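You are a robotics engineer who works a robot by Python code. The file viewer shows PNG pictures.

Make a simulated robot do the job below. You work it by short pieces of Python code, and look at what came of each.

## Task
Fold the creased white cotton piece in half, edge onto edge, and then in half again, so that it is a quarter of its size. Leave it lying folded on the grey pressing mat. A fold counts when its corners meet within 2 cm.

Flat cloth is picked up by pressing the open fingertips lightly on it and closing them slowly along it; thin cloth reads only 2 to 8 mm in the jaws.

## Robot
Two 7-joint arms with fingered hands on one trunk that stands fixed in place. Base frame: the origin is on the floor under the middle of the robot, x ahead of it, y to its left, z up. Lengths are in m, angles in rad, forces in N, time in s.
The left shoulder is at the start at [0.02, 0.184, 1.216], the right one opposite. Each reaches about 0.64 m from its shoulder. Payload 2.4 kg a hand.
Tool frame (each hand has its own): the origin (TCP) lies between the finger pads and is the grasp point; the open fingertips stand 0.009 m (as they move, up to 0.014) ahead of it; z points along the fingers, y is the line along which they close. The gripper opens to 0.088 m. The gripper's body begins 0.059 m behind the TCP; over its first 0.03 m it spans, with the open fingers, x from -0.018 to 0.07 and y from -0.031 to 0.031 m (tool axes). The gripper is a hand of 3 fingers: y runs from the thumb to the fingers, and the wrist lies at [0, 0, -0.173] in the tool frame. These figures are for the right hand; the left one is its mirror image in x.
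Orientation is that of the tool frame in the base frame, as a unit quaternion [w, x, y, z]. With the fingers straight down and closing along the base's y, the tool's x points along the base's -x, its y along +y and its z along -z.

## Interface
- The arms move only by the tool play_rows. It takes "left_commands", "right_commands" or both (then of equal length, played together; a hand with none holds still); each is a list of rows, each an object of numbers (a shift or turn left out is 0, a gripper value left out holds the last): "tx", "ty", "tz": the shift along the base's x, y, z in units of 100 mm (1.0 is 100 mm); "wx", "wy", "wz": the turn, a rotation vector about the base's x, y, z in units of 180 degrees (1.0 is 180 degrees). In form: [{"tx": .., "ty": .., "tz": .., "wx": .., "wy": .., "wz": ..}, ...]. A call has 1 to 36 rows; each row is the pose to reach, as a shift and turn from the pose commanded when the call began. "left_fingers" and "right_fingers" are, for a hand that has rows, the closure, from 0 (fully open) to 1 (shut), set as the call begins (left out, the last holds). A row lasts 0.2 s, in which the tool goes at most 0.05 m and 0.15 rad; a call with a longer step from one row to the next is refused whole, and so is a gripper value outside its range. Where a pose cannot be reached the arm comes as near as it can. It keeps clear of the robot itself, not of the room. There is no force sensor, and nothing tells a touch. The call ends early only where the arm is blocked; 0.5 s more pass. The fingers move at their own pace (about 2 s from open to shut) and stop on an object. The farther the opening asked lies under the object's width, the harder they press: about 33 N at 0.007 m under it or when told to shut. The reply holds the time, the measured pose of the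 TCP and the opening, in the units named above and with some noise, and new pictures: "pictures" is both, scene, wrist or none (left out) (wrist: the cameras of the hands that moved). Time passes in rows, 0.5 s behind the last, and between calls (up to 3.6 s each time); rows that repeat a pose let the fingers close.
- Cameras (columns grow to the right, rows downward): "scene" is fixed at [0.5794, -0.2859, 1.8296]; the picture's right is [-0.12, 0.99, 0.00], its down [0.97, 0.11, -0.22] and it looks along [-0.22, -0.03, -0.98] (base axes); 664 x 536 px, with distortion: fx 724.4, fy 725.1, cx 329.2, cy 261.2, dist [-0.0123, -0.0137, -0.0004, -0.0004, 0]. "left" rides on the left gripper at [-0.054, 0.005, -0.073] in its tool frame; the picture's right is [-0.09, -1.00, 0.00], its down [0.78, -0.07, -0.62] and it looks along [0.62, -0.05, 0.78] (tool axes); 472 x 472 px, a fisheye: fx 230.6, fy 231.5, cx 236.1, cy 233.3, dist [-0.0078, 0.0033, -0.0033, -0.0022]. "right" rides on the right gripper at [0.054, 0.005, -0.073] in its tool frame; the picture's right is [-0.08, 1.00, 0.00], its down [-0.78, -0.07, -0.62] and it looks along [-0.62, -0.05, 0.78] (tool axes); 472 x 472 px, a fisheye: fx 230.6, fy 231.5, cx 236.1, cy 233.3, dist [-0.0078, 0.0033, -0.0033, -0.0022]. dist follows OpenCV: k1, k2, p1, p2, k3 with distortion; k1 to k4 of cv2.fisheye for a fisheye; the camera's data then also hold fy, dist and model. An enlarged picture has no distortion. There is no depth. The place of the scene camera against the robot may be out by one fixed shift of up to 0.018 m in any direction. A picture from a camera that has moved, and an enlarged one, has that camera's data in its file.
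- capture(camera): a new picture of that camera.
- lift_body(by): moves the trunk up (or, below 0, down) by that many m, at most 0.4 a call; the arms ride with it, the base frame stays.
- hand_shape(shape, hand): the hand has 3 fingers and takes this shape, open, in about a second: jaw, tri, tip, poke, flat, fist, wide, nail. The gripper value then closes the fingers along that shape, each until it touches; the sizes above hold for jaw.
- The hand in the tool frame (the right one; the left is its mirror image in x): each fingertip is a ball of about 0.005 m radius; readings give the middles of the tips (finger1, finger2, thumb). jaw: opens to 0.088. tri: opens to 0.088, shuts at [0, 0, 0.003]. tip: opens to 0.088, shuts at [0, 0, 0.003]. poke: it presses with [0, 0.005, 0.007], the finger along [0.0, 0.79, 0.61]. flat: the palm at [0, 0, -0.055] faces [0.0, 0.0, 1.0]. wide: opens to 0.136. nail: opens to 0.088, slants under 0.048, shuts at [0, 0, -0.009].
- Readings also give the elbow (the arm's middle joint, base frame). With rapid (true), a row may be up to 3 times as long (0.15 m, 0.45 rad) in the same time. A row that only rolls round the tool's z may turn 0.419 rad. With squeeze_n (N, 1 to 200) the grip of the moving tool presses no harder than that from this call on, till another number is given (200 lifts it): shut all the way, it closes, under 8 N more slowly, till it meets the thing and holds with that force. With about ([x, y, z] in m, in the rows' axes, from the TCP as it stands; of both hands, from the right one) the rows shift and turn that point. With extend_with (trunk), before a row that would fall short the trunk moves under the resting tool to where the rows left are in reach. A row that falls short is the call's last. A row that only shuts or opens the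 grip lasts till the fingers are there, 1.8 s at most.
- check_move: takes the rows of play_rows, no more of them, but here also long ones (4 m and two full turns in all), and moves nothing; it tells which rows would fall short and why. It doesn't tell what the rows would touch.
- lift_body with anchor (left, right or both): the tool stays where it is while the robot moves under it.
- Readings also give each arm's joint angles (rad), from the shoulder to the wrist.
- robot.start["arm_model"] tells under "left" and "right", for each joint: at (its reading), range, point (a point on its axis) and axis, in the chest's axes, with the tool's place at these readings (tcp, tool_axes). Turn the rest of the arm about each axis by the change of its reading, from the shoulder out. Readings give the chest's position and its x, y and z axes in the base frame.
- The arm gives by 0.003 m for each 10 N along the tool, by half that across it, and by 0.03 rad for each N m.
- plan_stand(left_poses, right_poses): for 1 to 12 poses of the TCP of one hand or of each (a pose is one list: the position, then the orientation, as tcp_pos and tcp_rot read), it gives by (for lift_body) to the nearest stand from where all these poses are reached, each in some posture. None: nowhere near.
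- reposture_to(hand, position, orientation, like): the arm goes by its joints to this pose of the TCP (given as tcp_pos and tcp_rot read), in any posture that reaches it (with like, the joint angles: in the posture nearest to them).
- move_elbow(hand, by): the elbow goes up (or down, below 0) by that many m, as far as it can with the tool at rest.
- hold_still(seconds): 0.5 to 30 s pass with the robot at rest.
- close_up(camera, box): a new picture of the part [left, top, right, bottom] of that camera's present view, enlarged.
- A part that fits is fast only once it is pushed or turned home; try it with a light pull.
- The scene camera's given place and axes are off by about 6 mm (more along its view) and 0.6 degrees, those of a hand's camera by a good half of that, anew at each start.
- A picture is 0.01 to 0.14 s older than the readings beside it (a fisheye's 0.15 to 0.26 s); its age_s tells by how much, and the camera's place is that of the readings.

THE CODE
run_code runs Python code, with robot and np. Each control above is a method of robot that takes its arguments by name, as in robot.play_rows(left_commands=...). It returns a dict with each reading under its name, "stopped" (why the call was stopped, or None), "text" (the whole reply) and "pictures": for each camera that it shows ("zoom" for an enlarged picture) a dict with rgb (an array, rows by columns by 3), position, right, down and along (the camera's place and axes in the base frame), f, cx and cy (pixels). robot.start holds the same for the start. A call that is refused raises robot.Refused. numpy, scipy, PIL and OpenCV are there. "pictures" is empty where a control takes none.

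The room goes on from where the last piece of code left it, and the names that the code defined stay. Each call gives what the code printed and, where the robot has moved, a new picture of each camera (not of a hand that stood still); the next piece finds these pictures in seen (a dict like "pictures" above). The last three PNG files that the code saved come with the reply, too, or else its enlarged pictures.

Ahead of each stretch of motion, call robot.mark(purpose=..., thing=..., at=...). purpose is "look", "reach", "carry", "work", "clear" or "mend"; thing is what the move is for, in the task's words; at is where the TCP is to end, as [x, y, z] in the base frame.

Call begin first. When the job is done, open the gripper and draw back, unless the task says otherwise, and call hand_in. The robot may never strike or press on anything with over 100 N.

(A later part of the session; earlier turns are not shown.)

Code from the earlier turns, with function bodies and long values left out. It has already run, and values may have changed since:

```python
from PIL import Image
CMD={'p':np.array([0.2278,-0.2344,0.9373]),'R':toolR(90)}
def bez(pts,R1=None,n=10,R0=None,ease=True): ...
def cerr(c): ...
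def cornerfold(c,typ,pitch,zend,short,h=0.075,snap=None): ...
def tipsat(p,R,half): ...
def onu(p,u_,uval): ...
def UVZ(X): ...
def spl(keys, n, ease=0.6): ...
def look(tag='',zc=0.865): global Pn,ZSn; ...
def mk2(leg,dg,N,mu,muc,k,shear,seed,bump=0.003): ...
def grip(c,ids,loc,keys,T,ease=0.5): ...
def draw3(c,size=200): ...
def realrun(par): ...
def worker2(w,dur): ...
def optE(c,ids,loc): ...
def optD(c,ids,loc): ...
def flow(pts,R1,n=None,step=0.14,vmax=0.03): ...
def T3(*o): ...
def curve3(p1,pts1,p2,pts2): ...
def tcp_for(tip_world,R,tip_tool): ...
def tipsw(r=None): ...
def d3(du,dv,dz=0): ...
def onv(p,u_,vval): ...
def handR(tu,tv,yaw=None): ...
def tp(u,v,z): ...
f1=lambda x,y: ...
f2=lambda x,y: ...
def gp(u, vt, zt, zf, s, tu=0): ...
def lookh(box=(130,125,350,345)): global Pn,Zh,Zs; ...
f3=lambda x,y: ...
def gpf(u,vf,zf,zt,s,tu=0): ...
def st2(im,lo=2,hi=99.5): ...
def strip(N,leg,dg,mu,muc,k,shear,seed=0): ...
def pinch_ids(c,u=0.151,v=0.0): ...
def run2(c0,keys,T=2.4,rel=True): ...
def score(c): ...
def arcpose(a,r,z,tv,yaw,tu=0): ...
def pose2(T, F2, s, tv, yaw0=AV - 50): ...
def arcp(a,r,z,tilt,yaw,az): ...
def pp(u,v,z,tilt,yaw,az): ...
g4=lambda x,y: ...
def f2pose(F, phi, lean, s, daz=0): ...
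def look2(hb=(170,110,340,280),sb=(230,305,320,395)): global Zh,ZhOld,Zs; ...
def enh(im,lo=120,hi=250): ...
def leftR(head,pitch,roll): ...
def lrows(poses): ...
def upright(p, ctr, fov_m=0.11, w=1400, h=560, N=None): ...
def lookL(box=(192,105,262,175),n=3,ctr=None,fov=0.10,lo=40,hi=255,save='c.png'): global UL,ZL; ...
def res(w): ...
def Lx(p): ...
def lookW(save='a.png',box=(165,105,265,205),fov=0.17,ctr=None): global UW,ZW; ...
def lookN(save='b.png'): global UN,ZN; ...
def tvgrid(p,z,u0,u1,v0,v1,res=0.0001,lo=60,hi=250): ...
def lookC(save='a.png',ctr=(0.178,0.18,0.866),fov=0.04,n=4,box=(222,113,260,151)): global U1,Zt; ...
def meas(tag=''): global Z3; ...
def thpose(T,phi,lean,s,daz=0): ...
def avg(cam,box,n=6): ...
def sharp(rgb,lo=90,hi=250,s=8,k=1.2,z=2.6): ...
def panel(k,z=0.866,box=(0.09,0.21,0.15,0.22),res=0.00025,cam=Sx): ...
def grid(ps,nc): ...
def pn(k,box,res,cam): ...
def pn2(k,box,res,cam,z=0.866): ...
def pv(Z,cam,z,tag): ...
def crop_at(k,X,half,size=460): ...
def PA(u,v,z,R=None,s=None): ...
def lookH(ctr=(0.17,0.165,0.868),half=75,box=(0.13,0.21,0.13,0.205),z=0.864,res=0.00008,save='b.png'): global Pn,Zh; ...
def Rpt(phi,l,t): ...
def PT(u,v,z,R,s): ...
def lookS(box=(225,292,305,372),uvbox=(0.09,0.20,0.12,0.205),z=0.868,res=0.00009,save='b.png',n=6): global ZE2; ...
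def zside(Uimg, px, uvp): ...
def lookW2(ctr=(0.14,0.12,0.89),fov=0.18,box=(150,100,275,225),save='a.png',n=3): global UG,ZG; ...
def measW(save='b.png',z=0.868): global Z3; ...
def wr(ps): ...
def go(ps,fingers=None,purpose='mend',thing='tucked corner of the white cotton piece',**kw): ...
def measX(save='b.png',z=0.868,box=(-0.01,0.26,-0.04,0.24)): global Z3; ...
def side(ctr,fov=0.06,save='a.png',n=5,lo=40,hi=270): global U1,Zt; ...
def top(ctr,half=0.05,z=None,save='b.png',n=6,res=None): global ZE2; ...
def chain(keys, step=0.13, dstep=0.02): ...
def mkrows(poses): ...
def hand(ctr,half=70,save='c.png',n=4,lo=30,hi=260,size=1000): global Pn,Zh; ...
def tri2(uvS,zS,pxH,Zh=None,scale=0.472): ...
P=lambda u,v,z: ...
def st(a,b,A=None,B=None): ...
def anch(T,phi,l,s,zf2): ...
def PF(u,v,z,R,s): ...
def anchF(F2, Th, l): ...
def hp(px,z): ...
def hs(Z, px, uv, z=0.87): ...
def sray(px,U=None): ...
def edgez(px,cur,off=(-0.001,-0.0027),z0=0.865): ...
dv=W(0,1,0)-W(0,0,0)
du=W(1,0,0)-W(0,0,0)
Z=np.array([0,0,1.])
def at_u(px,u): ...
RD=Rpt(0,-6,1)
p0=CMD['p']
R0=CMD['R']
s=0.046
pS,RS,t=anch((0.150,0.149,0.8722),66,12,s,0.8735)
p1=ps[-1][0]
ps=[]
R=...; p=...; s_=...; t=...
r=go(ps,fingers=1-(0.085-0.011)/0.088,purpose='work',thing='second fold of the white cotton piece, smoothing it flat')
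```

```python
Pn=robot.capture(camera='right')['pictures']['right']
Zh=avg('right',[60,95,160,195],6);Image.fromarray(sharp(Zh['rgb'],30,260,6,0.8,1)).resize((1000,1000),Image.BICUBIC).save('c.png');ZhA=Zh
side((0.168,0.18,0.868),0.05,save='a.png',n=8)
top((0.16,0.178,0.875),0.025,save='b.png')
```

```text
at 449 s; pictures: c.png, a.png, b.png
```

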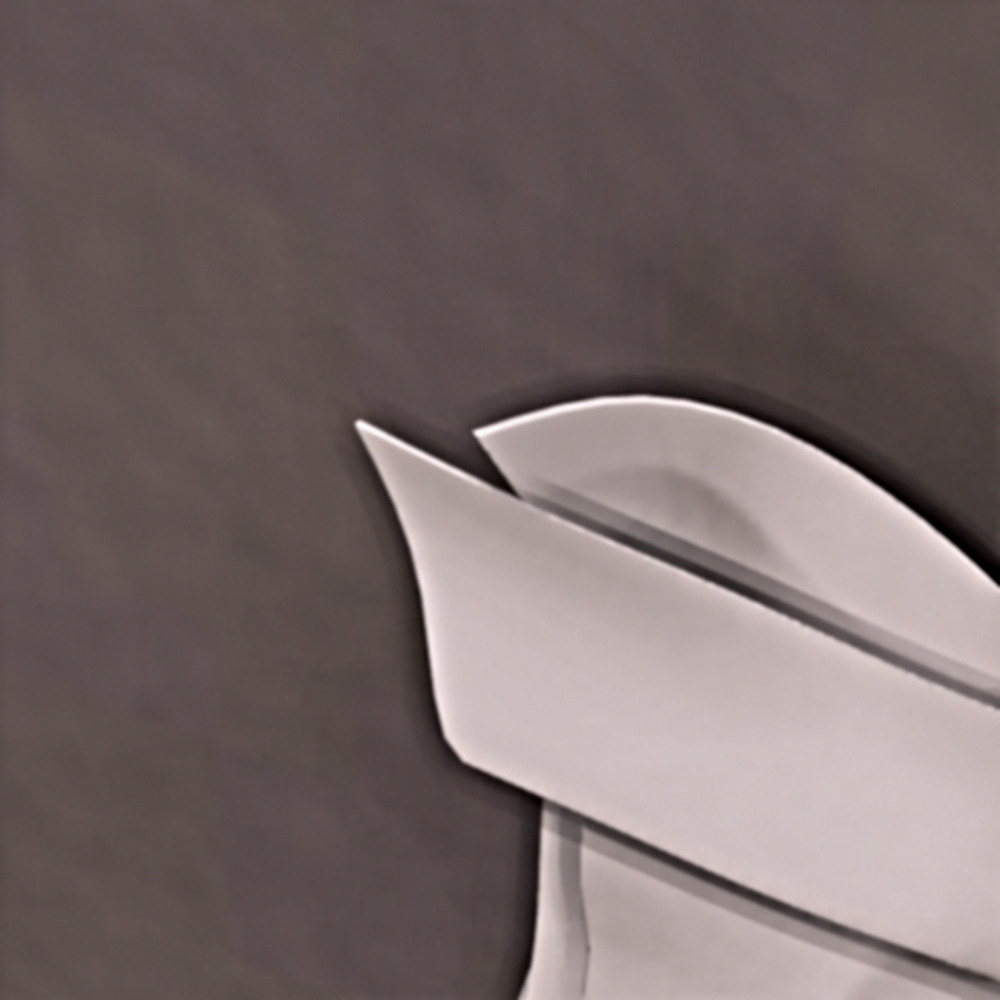

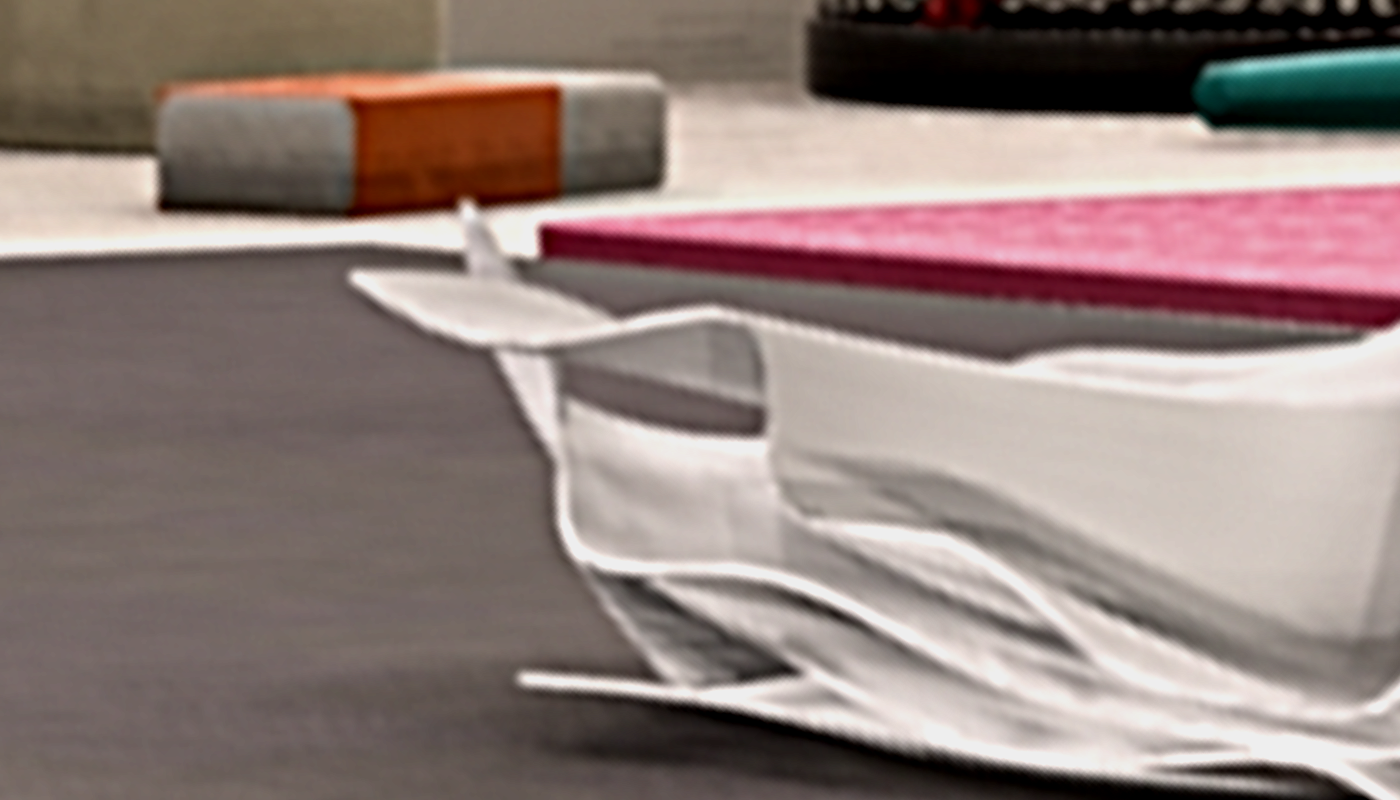

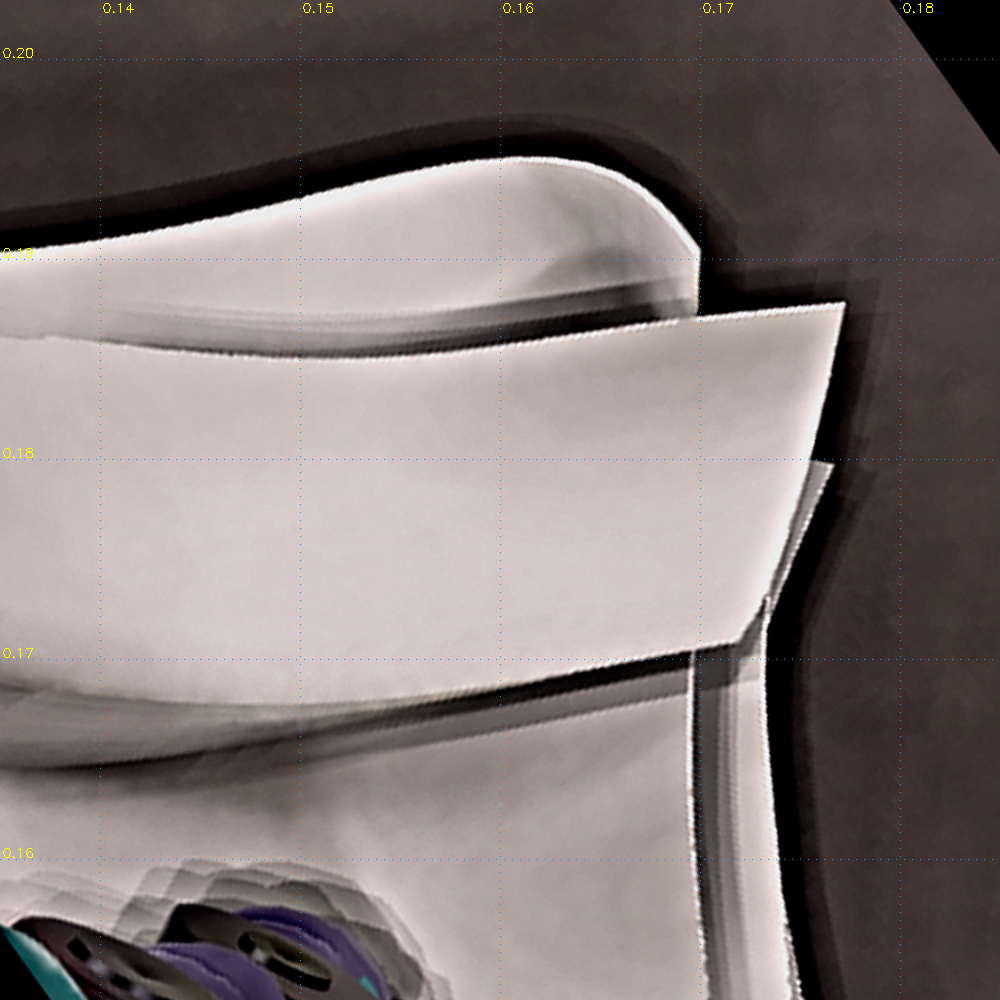

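```python
p0=CMD['p'];R0=CMD['R'];s=0.046
Ra=Rpt(58,13,-2)
r=go([(p0+Z*0.010-dv*0.001,Rpt(60,11,1)),(p0+Z*0.028-dv*0.004+du*0.003,Ra)],purpose='reach',thing='flap of the second fold of the white cotton piece')
if r:
    RD=Rpt(0,-4,2);p1=CMD['p'];pH=PF(0.1648,0.1215,0.888,RD,s)
    ps=bez([p1,p1+Z*0.012-dv*0.03+du*0.02,pH+Z*0.025-dv*0.005,pH],RD,n=9,ease=False)+[(PF(0.1648,0.1215,0.877,RD,s),RD),(PF(0.1648,0.1215,0.877,RD,s),RD)]
    r=go(ps,fingers=1-(s-0.011)/0.088,purpose='reach',thing='flap of the second fold of the white cotton piece')
    hand((0.165,0.115,0.87),110,save='c.png',n=4)
    side((0.16,0.14,0.872),0.12,save='a.png',n=4)
    measX(z=0.872,box=(0.02,0.24,0.02,0.24))
```

```text
wrist max 0.453 every row is in reach
t 449.9 stop None pos [0.4564, -0.395, 0.8996] rot [0.001, 0.984, -0.137, 0.116] open 0.0737
 tips [[0.0076, 0.0422, 0.0039], [-0.0081, 0.0423, 0.0029], [0.0002, -0.0426, 0.0023]] q [1.681, 0.834, 1.395, 0.756, -1.464, -1.326, 1.763] elbow [0.1983, -0.3452, 1.0696] chest [0.0008, -0.0002, 1.0547]
 err mm [ 0.1  0.1 -0.2] deg [-0.34 -0.12  0.13]
 tips uvz [[0.0771, 0.1946, 0.8963], [0.0688, 0.1815, 0.8937], [0.1448, 0.1431, 0.8987]]
wrist max 0.452 every row is in reach
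t 452.5 stop None pos [0.4529, -0.3064, 0.8777] rot [0.029, 0.933, 0.358, -0.026] open 0.035
 tips [[0.0084, 0.0221, 0.0026], [-0.0079, 0.0227, 0.0024], [0.0005, -0.0229, 0.0035]] q [1.66, 0.56, 1.279, 0.684, -1.403, -1.513, 0.942] elbow [0.2357, -0.2904, 1.0654] chest [0.0009, 0.0001, 1.0547]
 err mm [-0.6  1.  -1.5] deg [-0.01 -0.04 -0.15]
 tips uvz [[0.1734, 0.1194, 0.8753], [0.1571, 0.1199, 0.8767], [0.1656, 0.0744, 0.8734]]
at 453 s; pictures: scene, right, c.png, a.png, b.png
```

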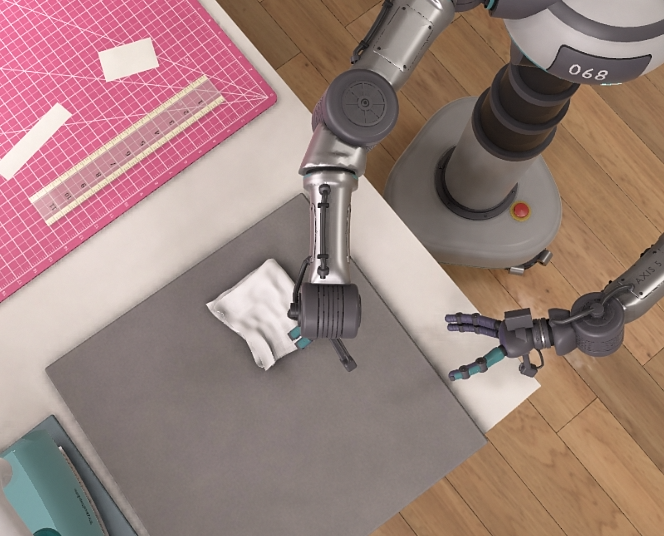

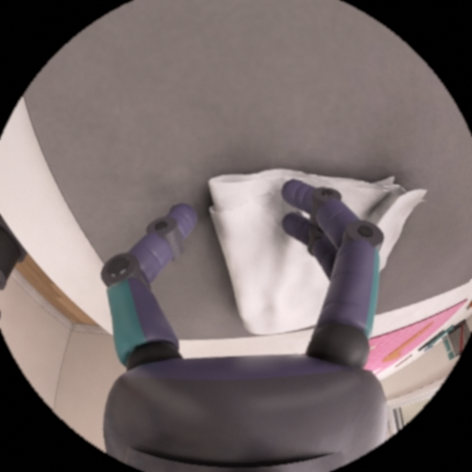

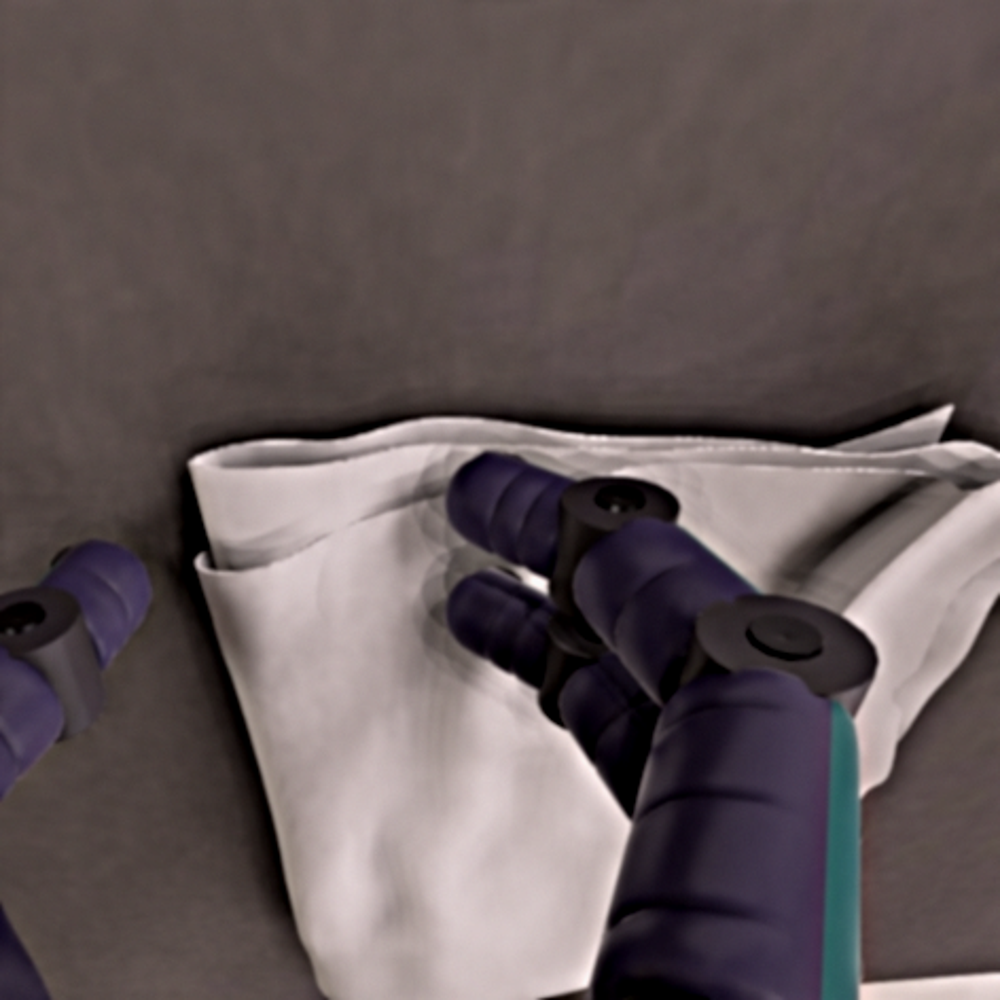

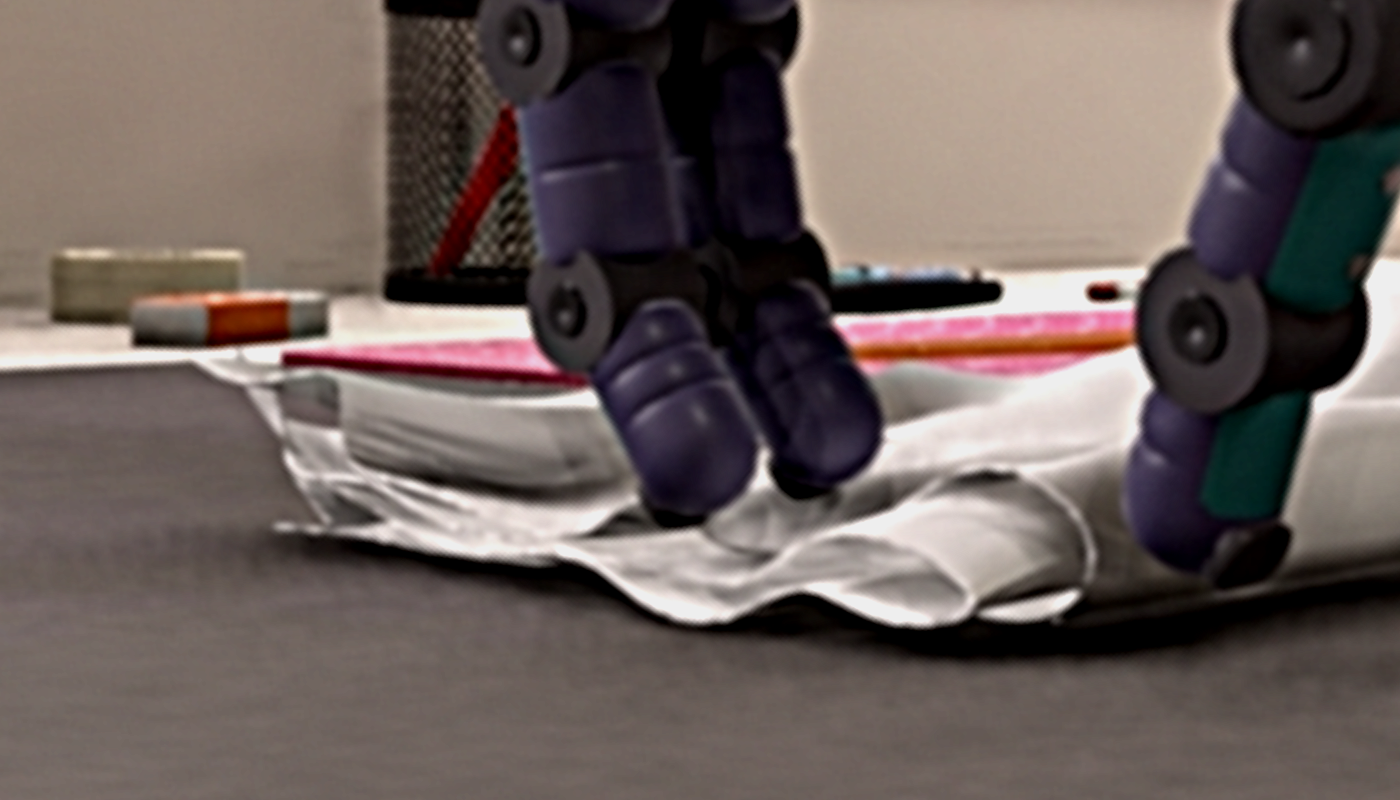

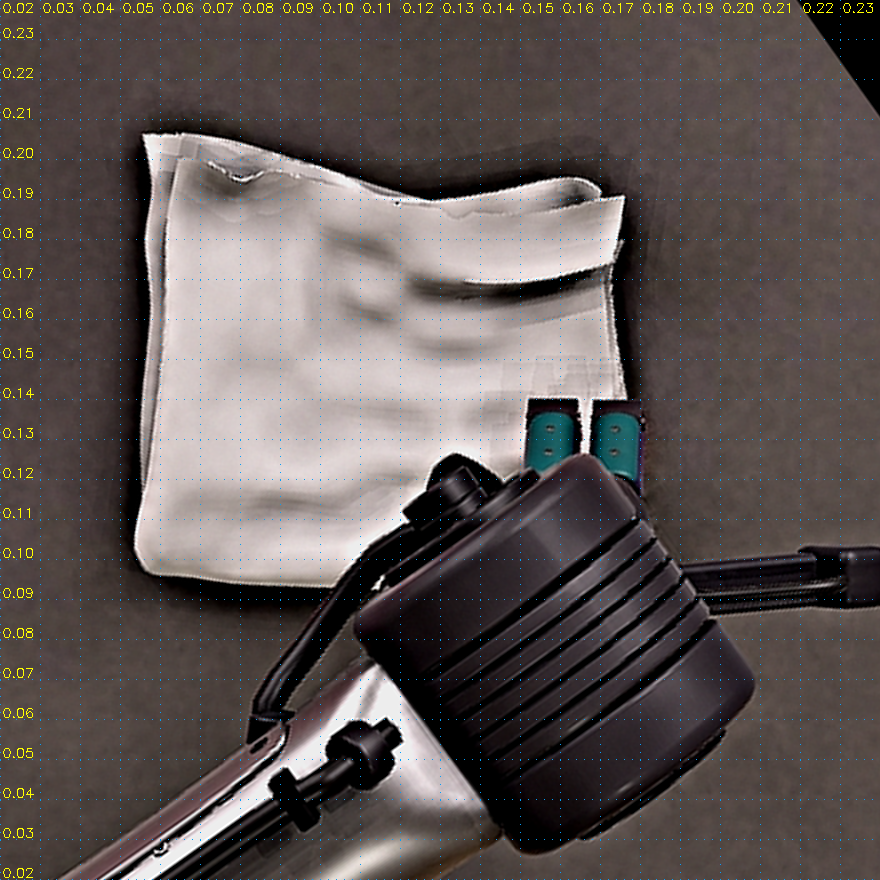

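```python
RD=Rpt(0,-4,1)
ps=[(PF(0.1648,0.1205,0.873,RD,s),RD),(PF(0.1648,0.1195,0.870,RD,s),RD),(PF(0.1645,0.113,0.8698,RD,s),RD),(PF(0.164,0.1065,0.8698,RD,s),RD),(PF(0.164,0.1065,0.8698,RD,s),RD)]
r=go(ps,purpose='work',thing='flap of the second fold of the white cotton piece, corner onto corner')
if r:
    side((0.168,0.175,0.868),0.06,save='c.png',n=6)
    side((0.16,0.14,0.872),0.12,save='a.png',n=4)
    measX(z=0.872,box=(0.02,0.24,0.02,0.24))
```

```text
wrist max 0.454 every row is in reach
t 453.7 stop None pos [0.4443, -0.295, 0.8729] rot [0.02, 0.933, 0.359, -0.028] open 0.0348
 tips [[0.0076, 0.0236, 0.0029], [-0.0079, 0.0227, 0.0024], [0.0005, -0.0229, 0.0035]] q [1.641, 0.623, 1.351, 0.833, -1.457, -1.525, 1.035] elbow [0.2282, -0.3041, 1.0603] chest [-0.0005, -0.0002, 1.0531]
 err mm [1.4 1.9 0.5] deg [ 0.13 -0.13 -0.08]
 tips uvz [[0.1739, 0.1066, 0.8699], [0.1585, 0.1057, 0.8714], [0.1668, 0.0601, 0.869]]
at 454 s; pictures: scene, right, c.png, a.png, b.png
```

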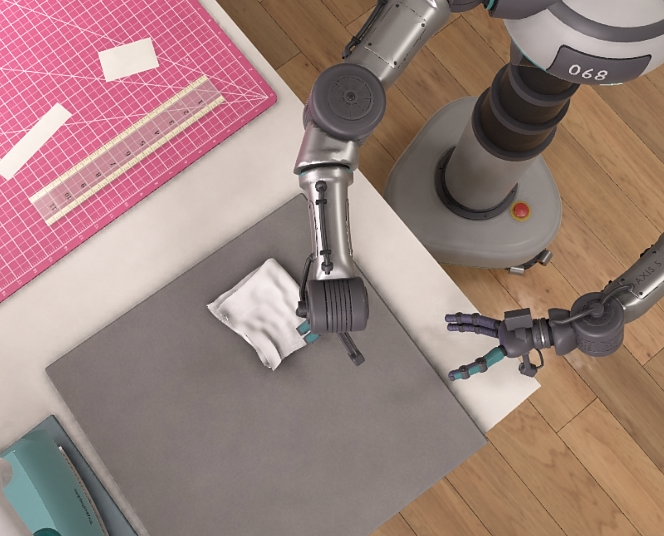

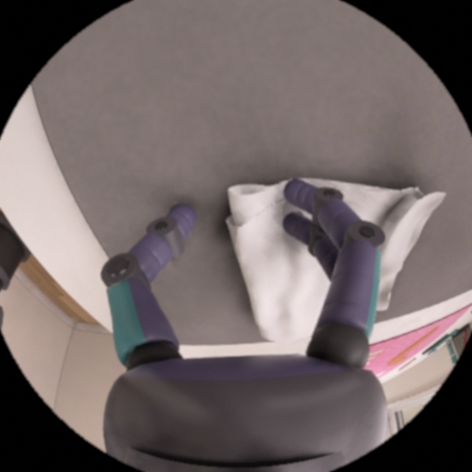

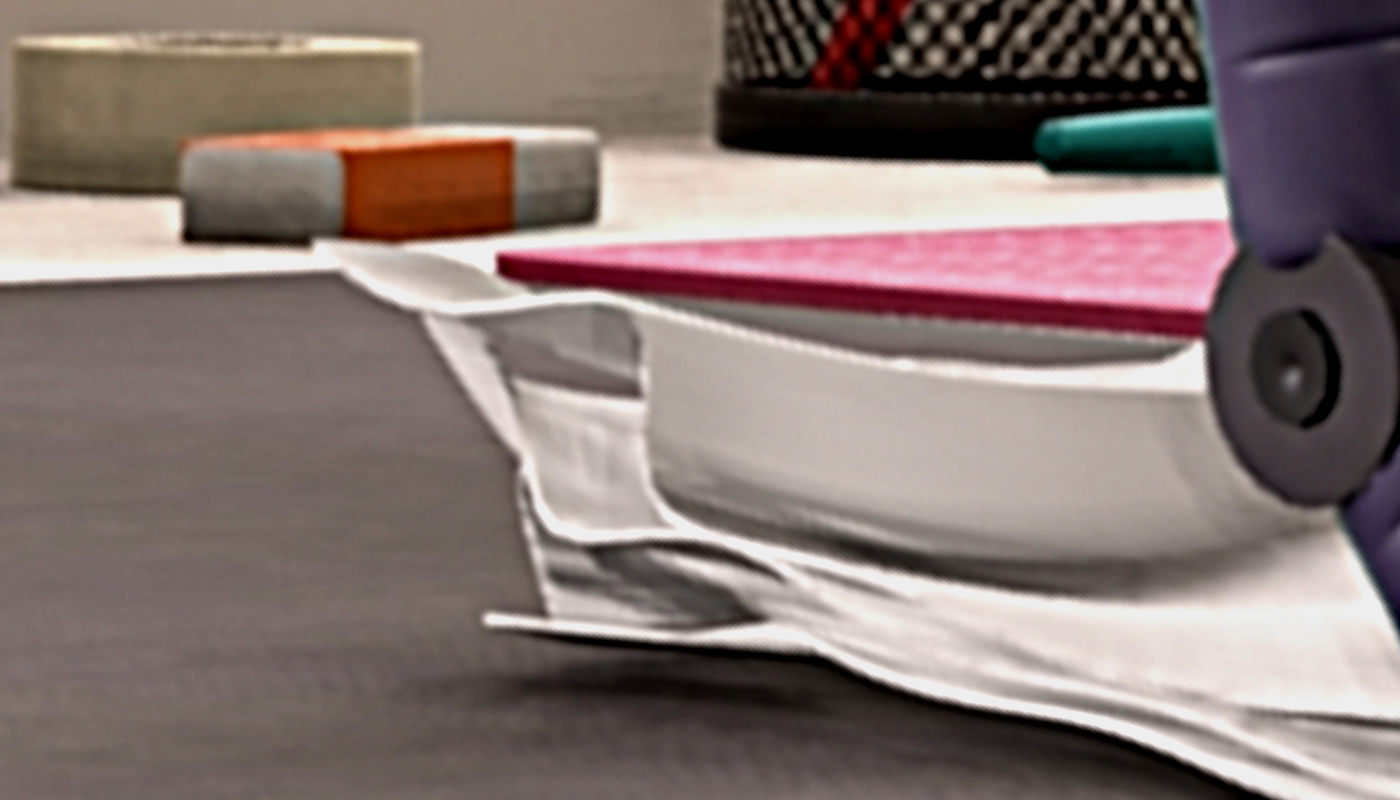

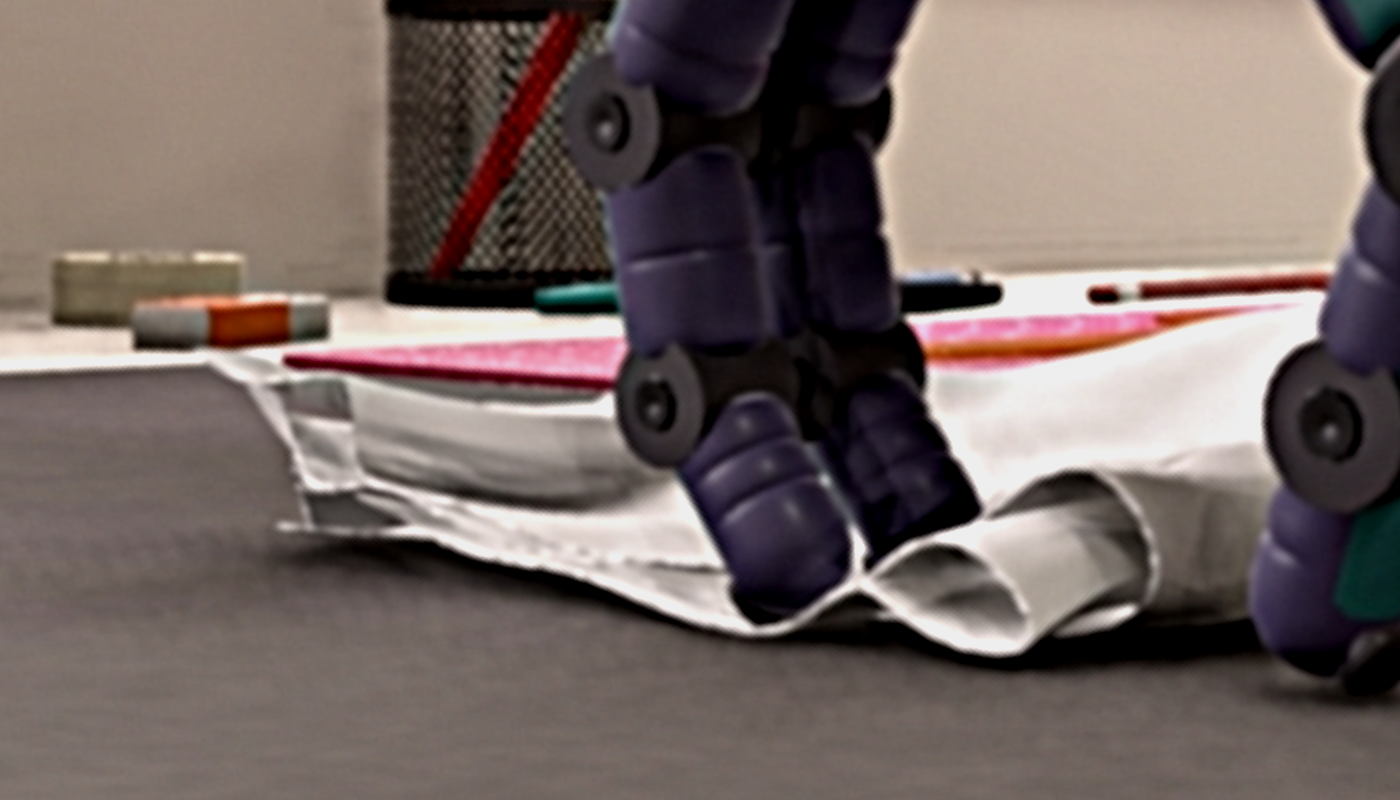

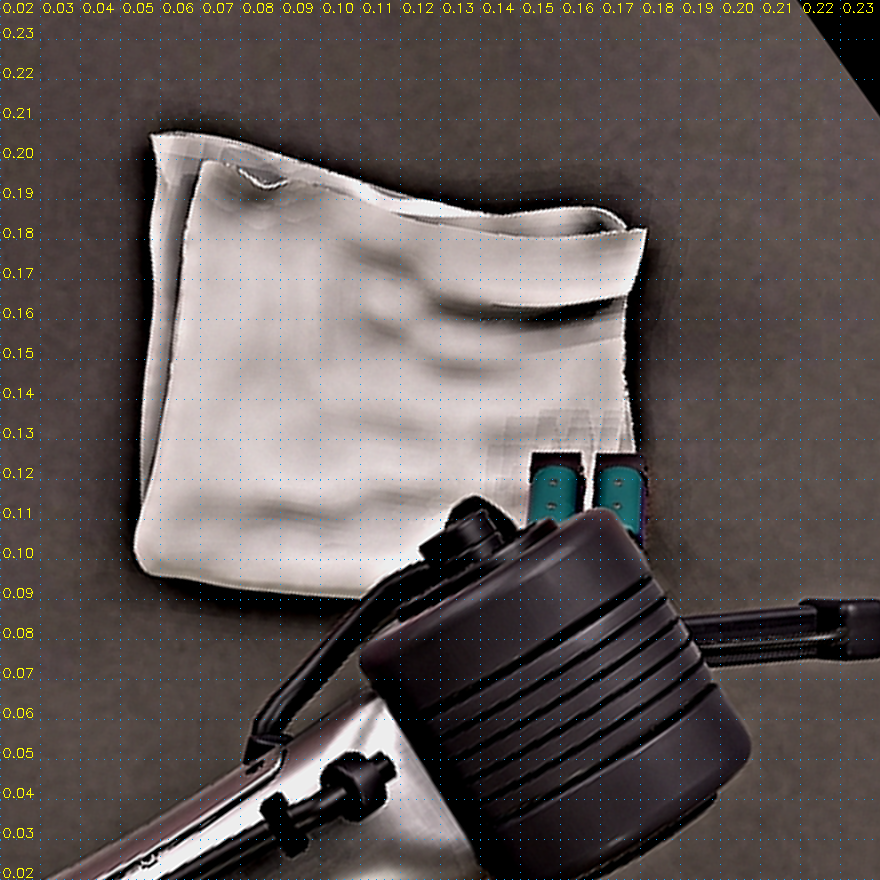

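```python
ps=[(PF(0.163,0.1035,0.8698,RD,s),RD),(PF(0.162,0.101,0.8698,RD,s),RD),(PF(0.162,0.101,0.8698,RD,s),RD)]
r=go(ps,purpose='work',thing='flap of the second fold of the white cotton piece, corner onto corner')
if r:
    side((0.168,0.175,0.868),0.06,save='c.png',n=6)
    side((0.16,0.14,0.872),0.12,save='a.png',n=4)
    measX(z=0.872,box=(0.02,0.24,0.02,0.24))
```

```text
wrist max 0.439 every row is in reach
t 454.4 stop None pos [0.4377, -0.2929, 0.8733] rot [0.02, 0.933, 0.359, -0.028] open 0.0348
 tips [[0.0076, 0.0236, 0.0029], [-0.0079, 0.0227, 0.0024], [0.0005, -0.0229, 0.0035]] q [1.651, 0.658, 1.344, 0.913, -1.459, -1.52, 1.08] elbow [0.2254, -0.3121, 1.0654] chest [-0.0006, -0.0001, 1.0532]
 err mm [-0.   1.3  0.9] deg [ 0.13 -0.13 -0.08]
 tips uvz [[0.1704, 0.1007, 0.8703], [0.155, 0.0997, 0.8718], [0.1633, 0.0542, 0.8694]]
at 454 s; pictures: scene, right, c.png, a.png, b.png
```

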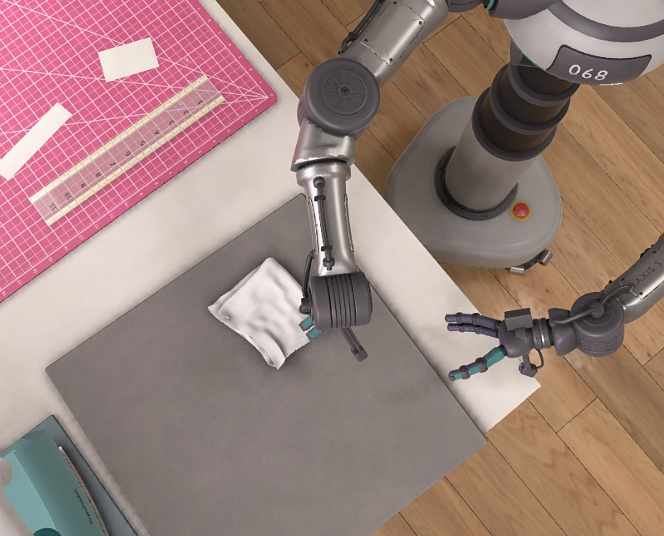

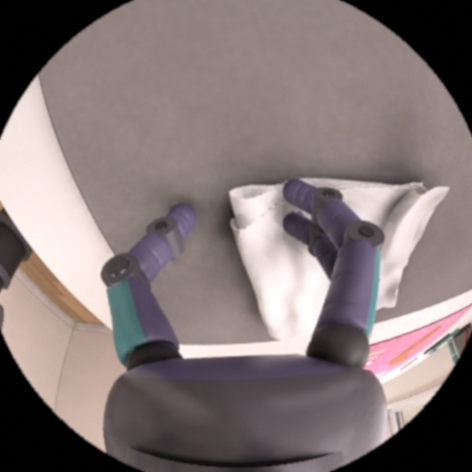

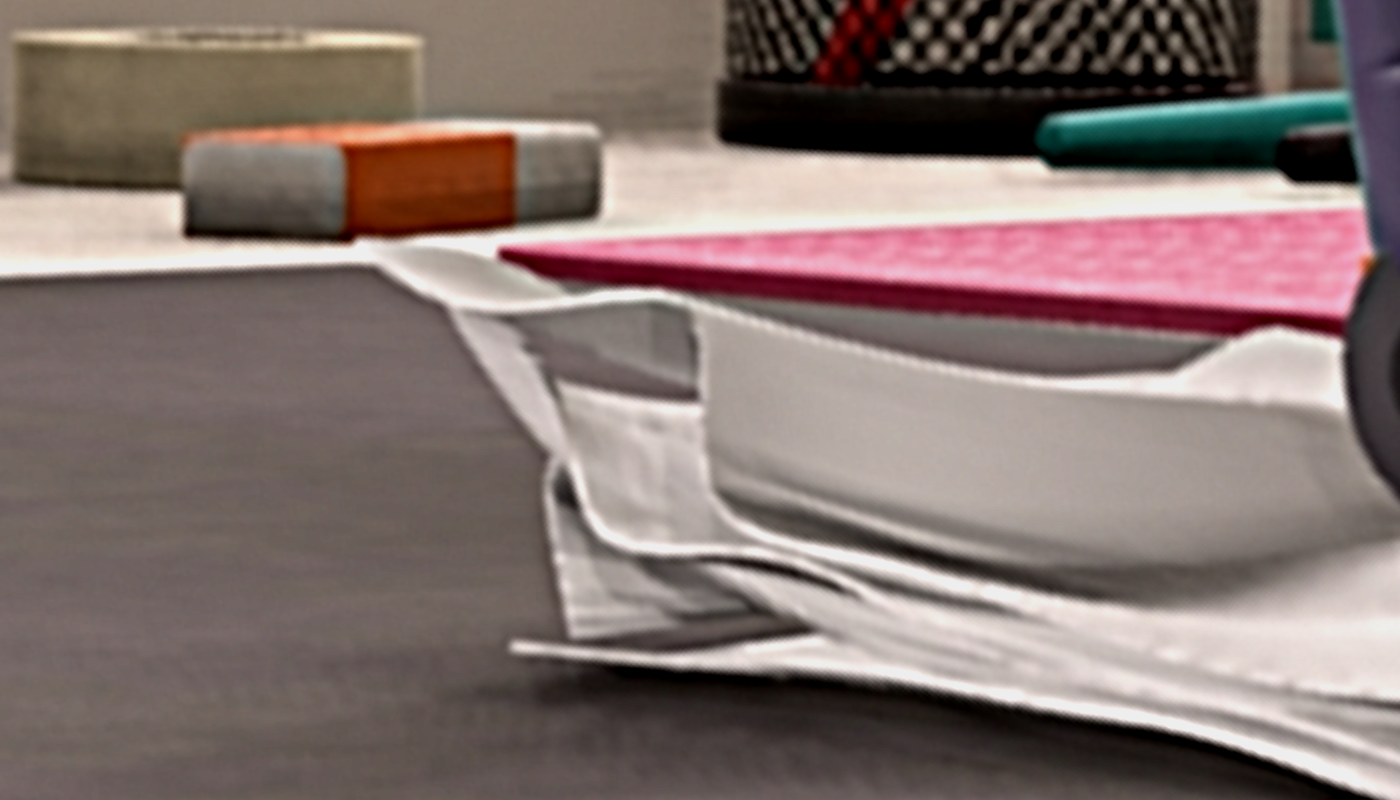

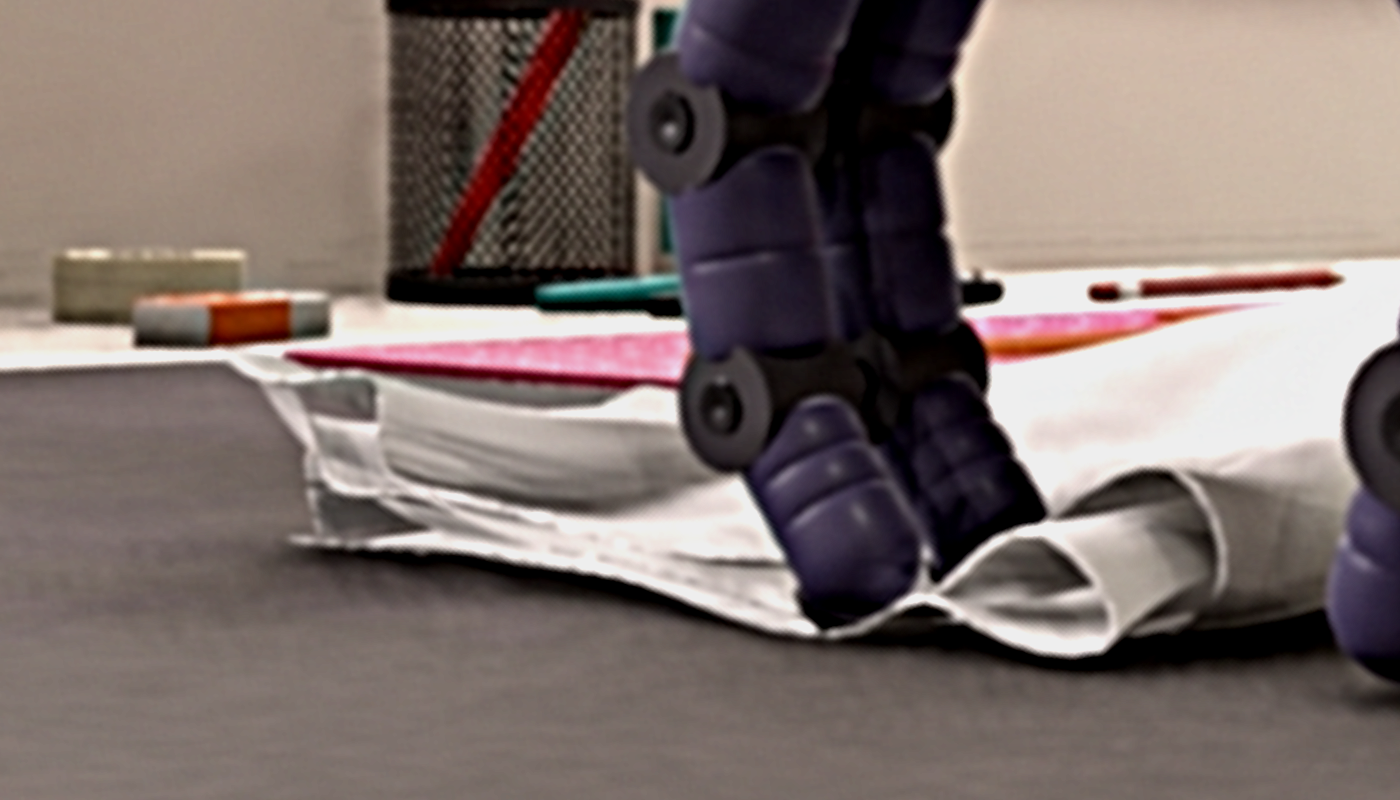

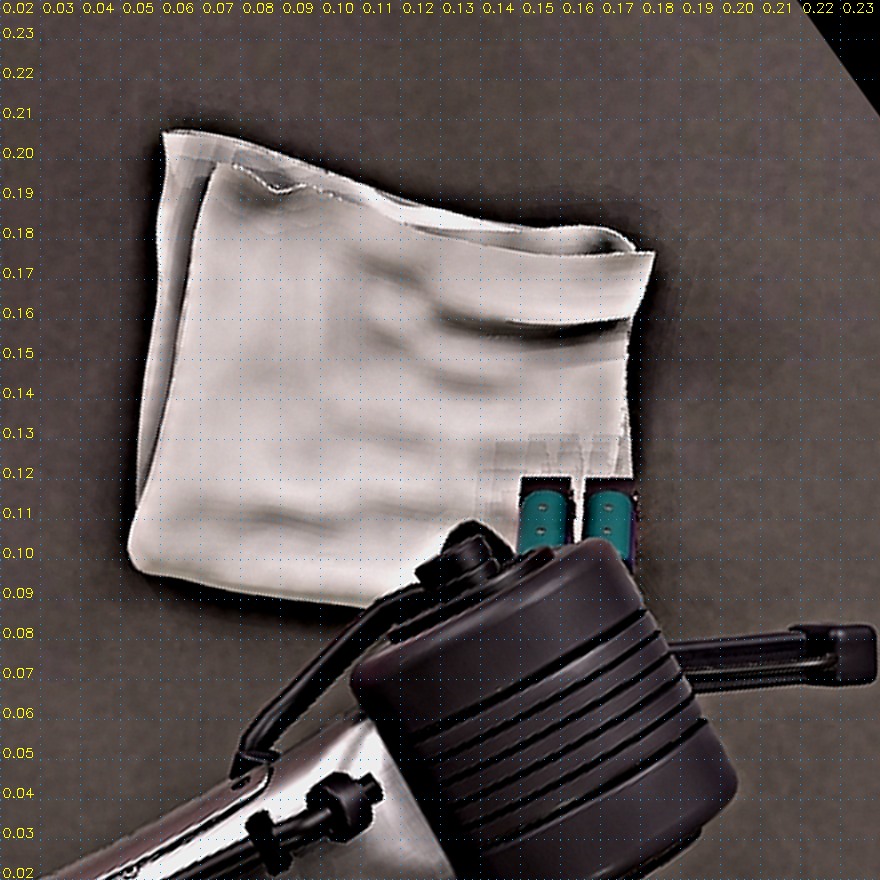

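```python
p0=CMD['p'];R0=CMD['R']
r=go([(p0+Z*0.008,R0),(p0+Z*0.022+dv*0.002,Rpt(5,-2,1))],purpose='reach',thing='corners of the white cotton piece, second fold')
if r:
    pH,RH,x=anchF((0.079,0.170,0.888),(0.171,0.178,0.892),18);print(x,UVZ(tipsat(pH,RH,x[2]/2)).round(4))
    p1=CMD['p']
    ps=bez([p1,p1+Z*0.025+dv*0.012-du*0.015,pH+Z*0.03-dv*0.015,pH],RH,n=12,ease=False)+[(pH,RH)]
    r=go(ps,fingers=1-(x[2]-0.011)/0.088,purpose='reach',thing='corners of the white cotton piece, second fold')
    hand((0.125,0.185,0.872),150,save='c.png',n=4)
    side((0.168,0.175,0.872),0.07,save='a.png',n=6)
    measX(z=0.872,box=(0.02,0.24,0.02,0.24))
```

```text
wrist max 0.436 every row is in reach
t 455.4 stop None pos [0.4391, -0.2943, 0.8957] rot [0.015, 0.947, 0.32, -0.012] open 0.0348
 tips [[0.0076, 0.0236, 0.0029], [-0.0079, 0.0227, 0.0024], [0.0005, -0.0229, 0.0035]] q [1.707, 0.679, 1.346, 0.934, -1.435, -1.546, 1.162] elbow [0.2217, -0.3127, 1.0744] chest [-0.0006, -0.0002, 1.0532]
 err mm [0.  1.4 1.3] deg [-0.06 -0.23  0.16]
 tips uvz [[0.1686, 0.1032, 0.893], [0.1533, 0.101, 0.894], [0.1655, 0.0563, 0.8917]]
[90.2438039  -0.95088087  0.09208692] [[0.0789 0.1852 0.8929]
 [0.079  0.17   0.888 ]
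 [0.171  0.178  0.892 ]]
wrist max 0.452 every row is in reach
t 458.2 stop None pos [0.4766, -0.3917, 0.8948] rot [0.057, 0.902, -0.402, 0.147] open 0.0804
 tips [[0.008, 0.0455, 0.004], [-0.0081, 0.0456, 0.0036], [-0.0005, -0.0461, 0.0029]] q [1.686, 0.691, 1.258, 0.667, -1.55, -1.267, 2.405] elbow [0.2207, -0.321, 1.0672] chest [-0.0003, 0.0003, 1.0541]
 err mm [0.  0.8 0.7] deg [-0.14 -0.03  0.14]
 tips uvz [[0.08, 0.1851, 0.8928], [0.08, 0.1696, 0.8882], [0.1716, 0.1768, 0.8926]]
at 458 s; pictures: scene, right, c.png, a.png, b.png
```

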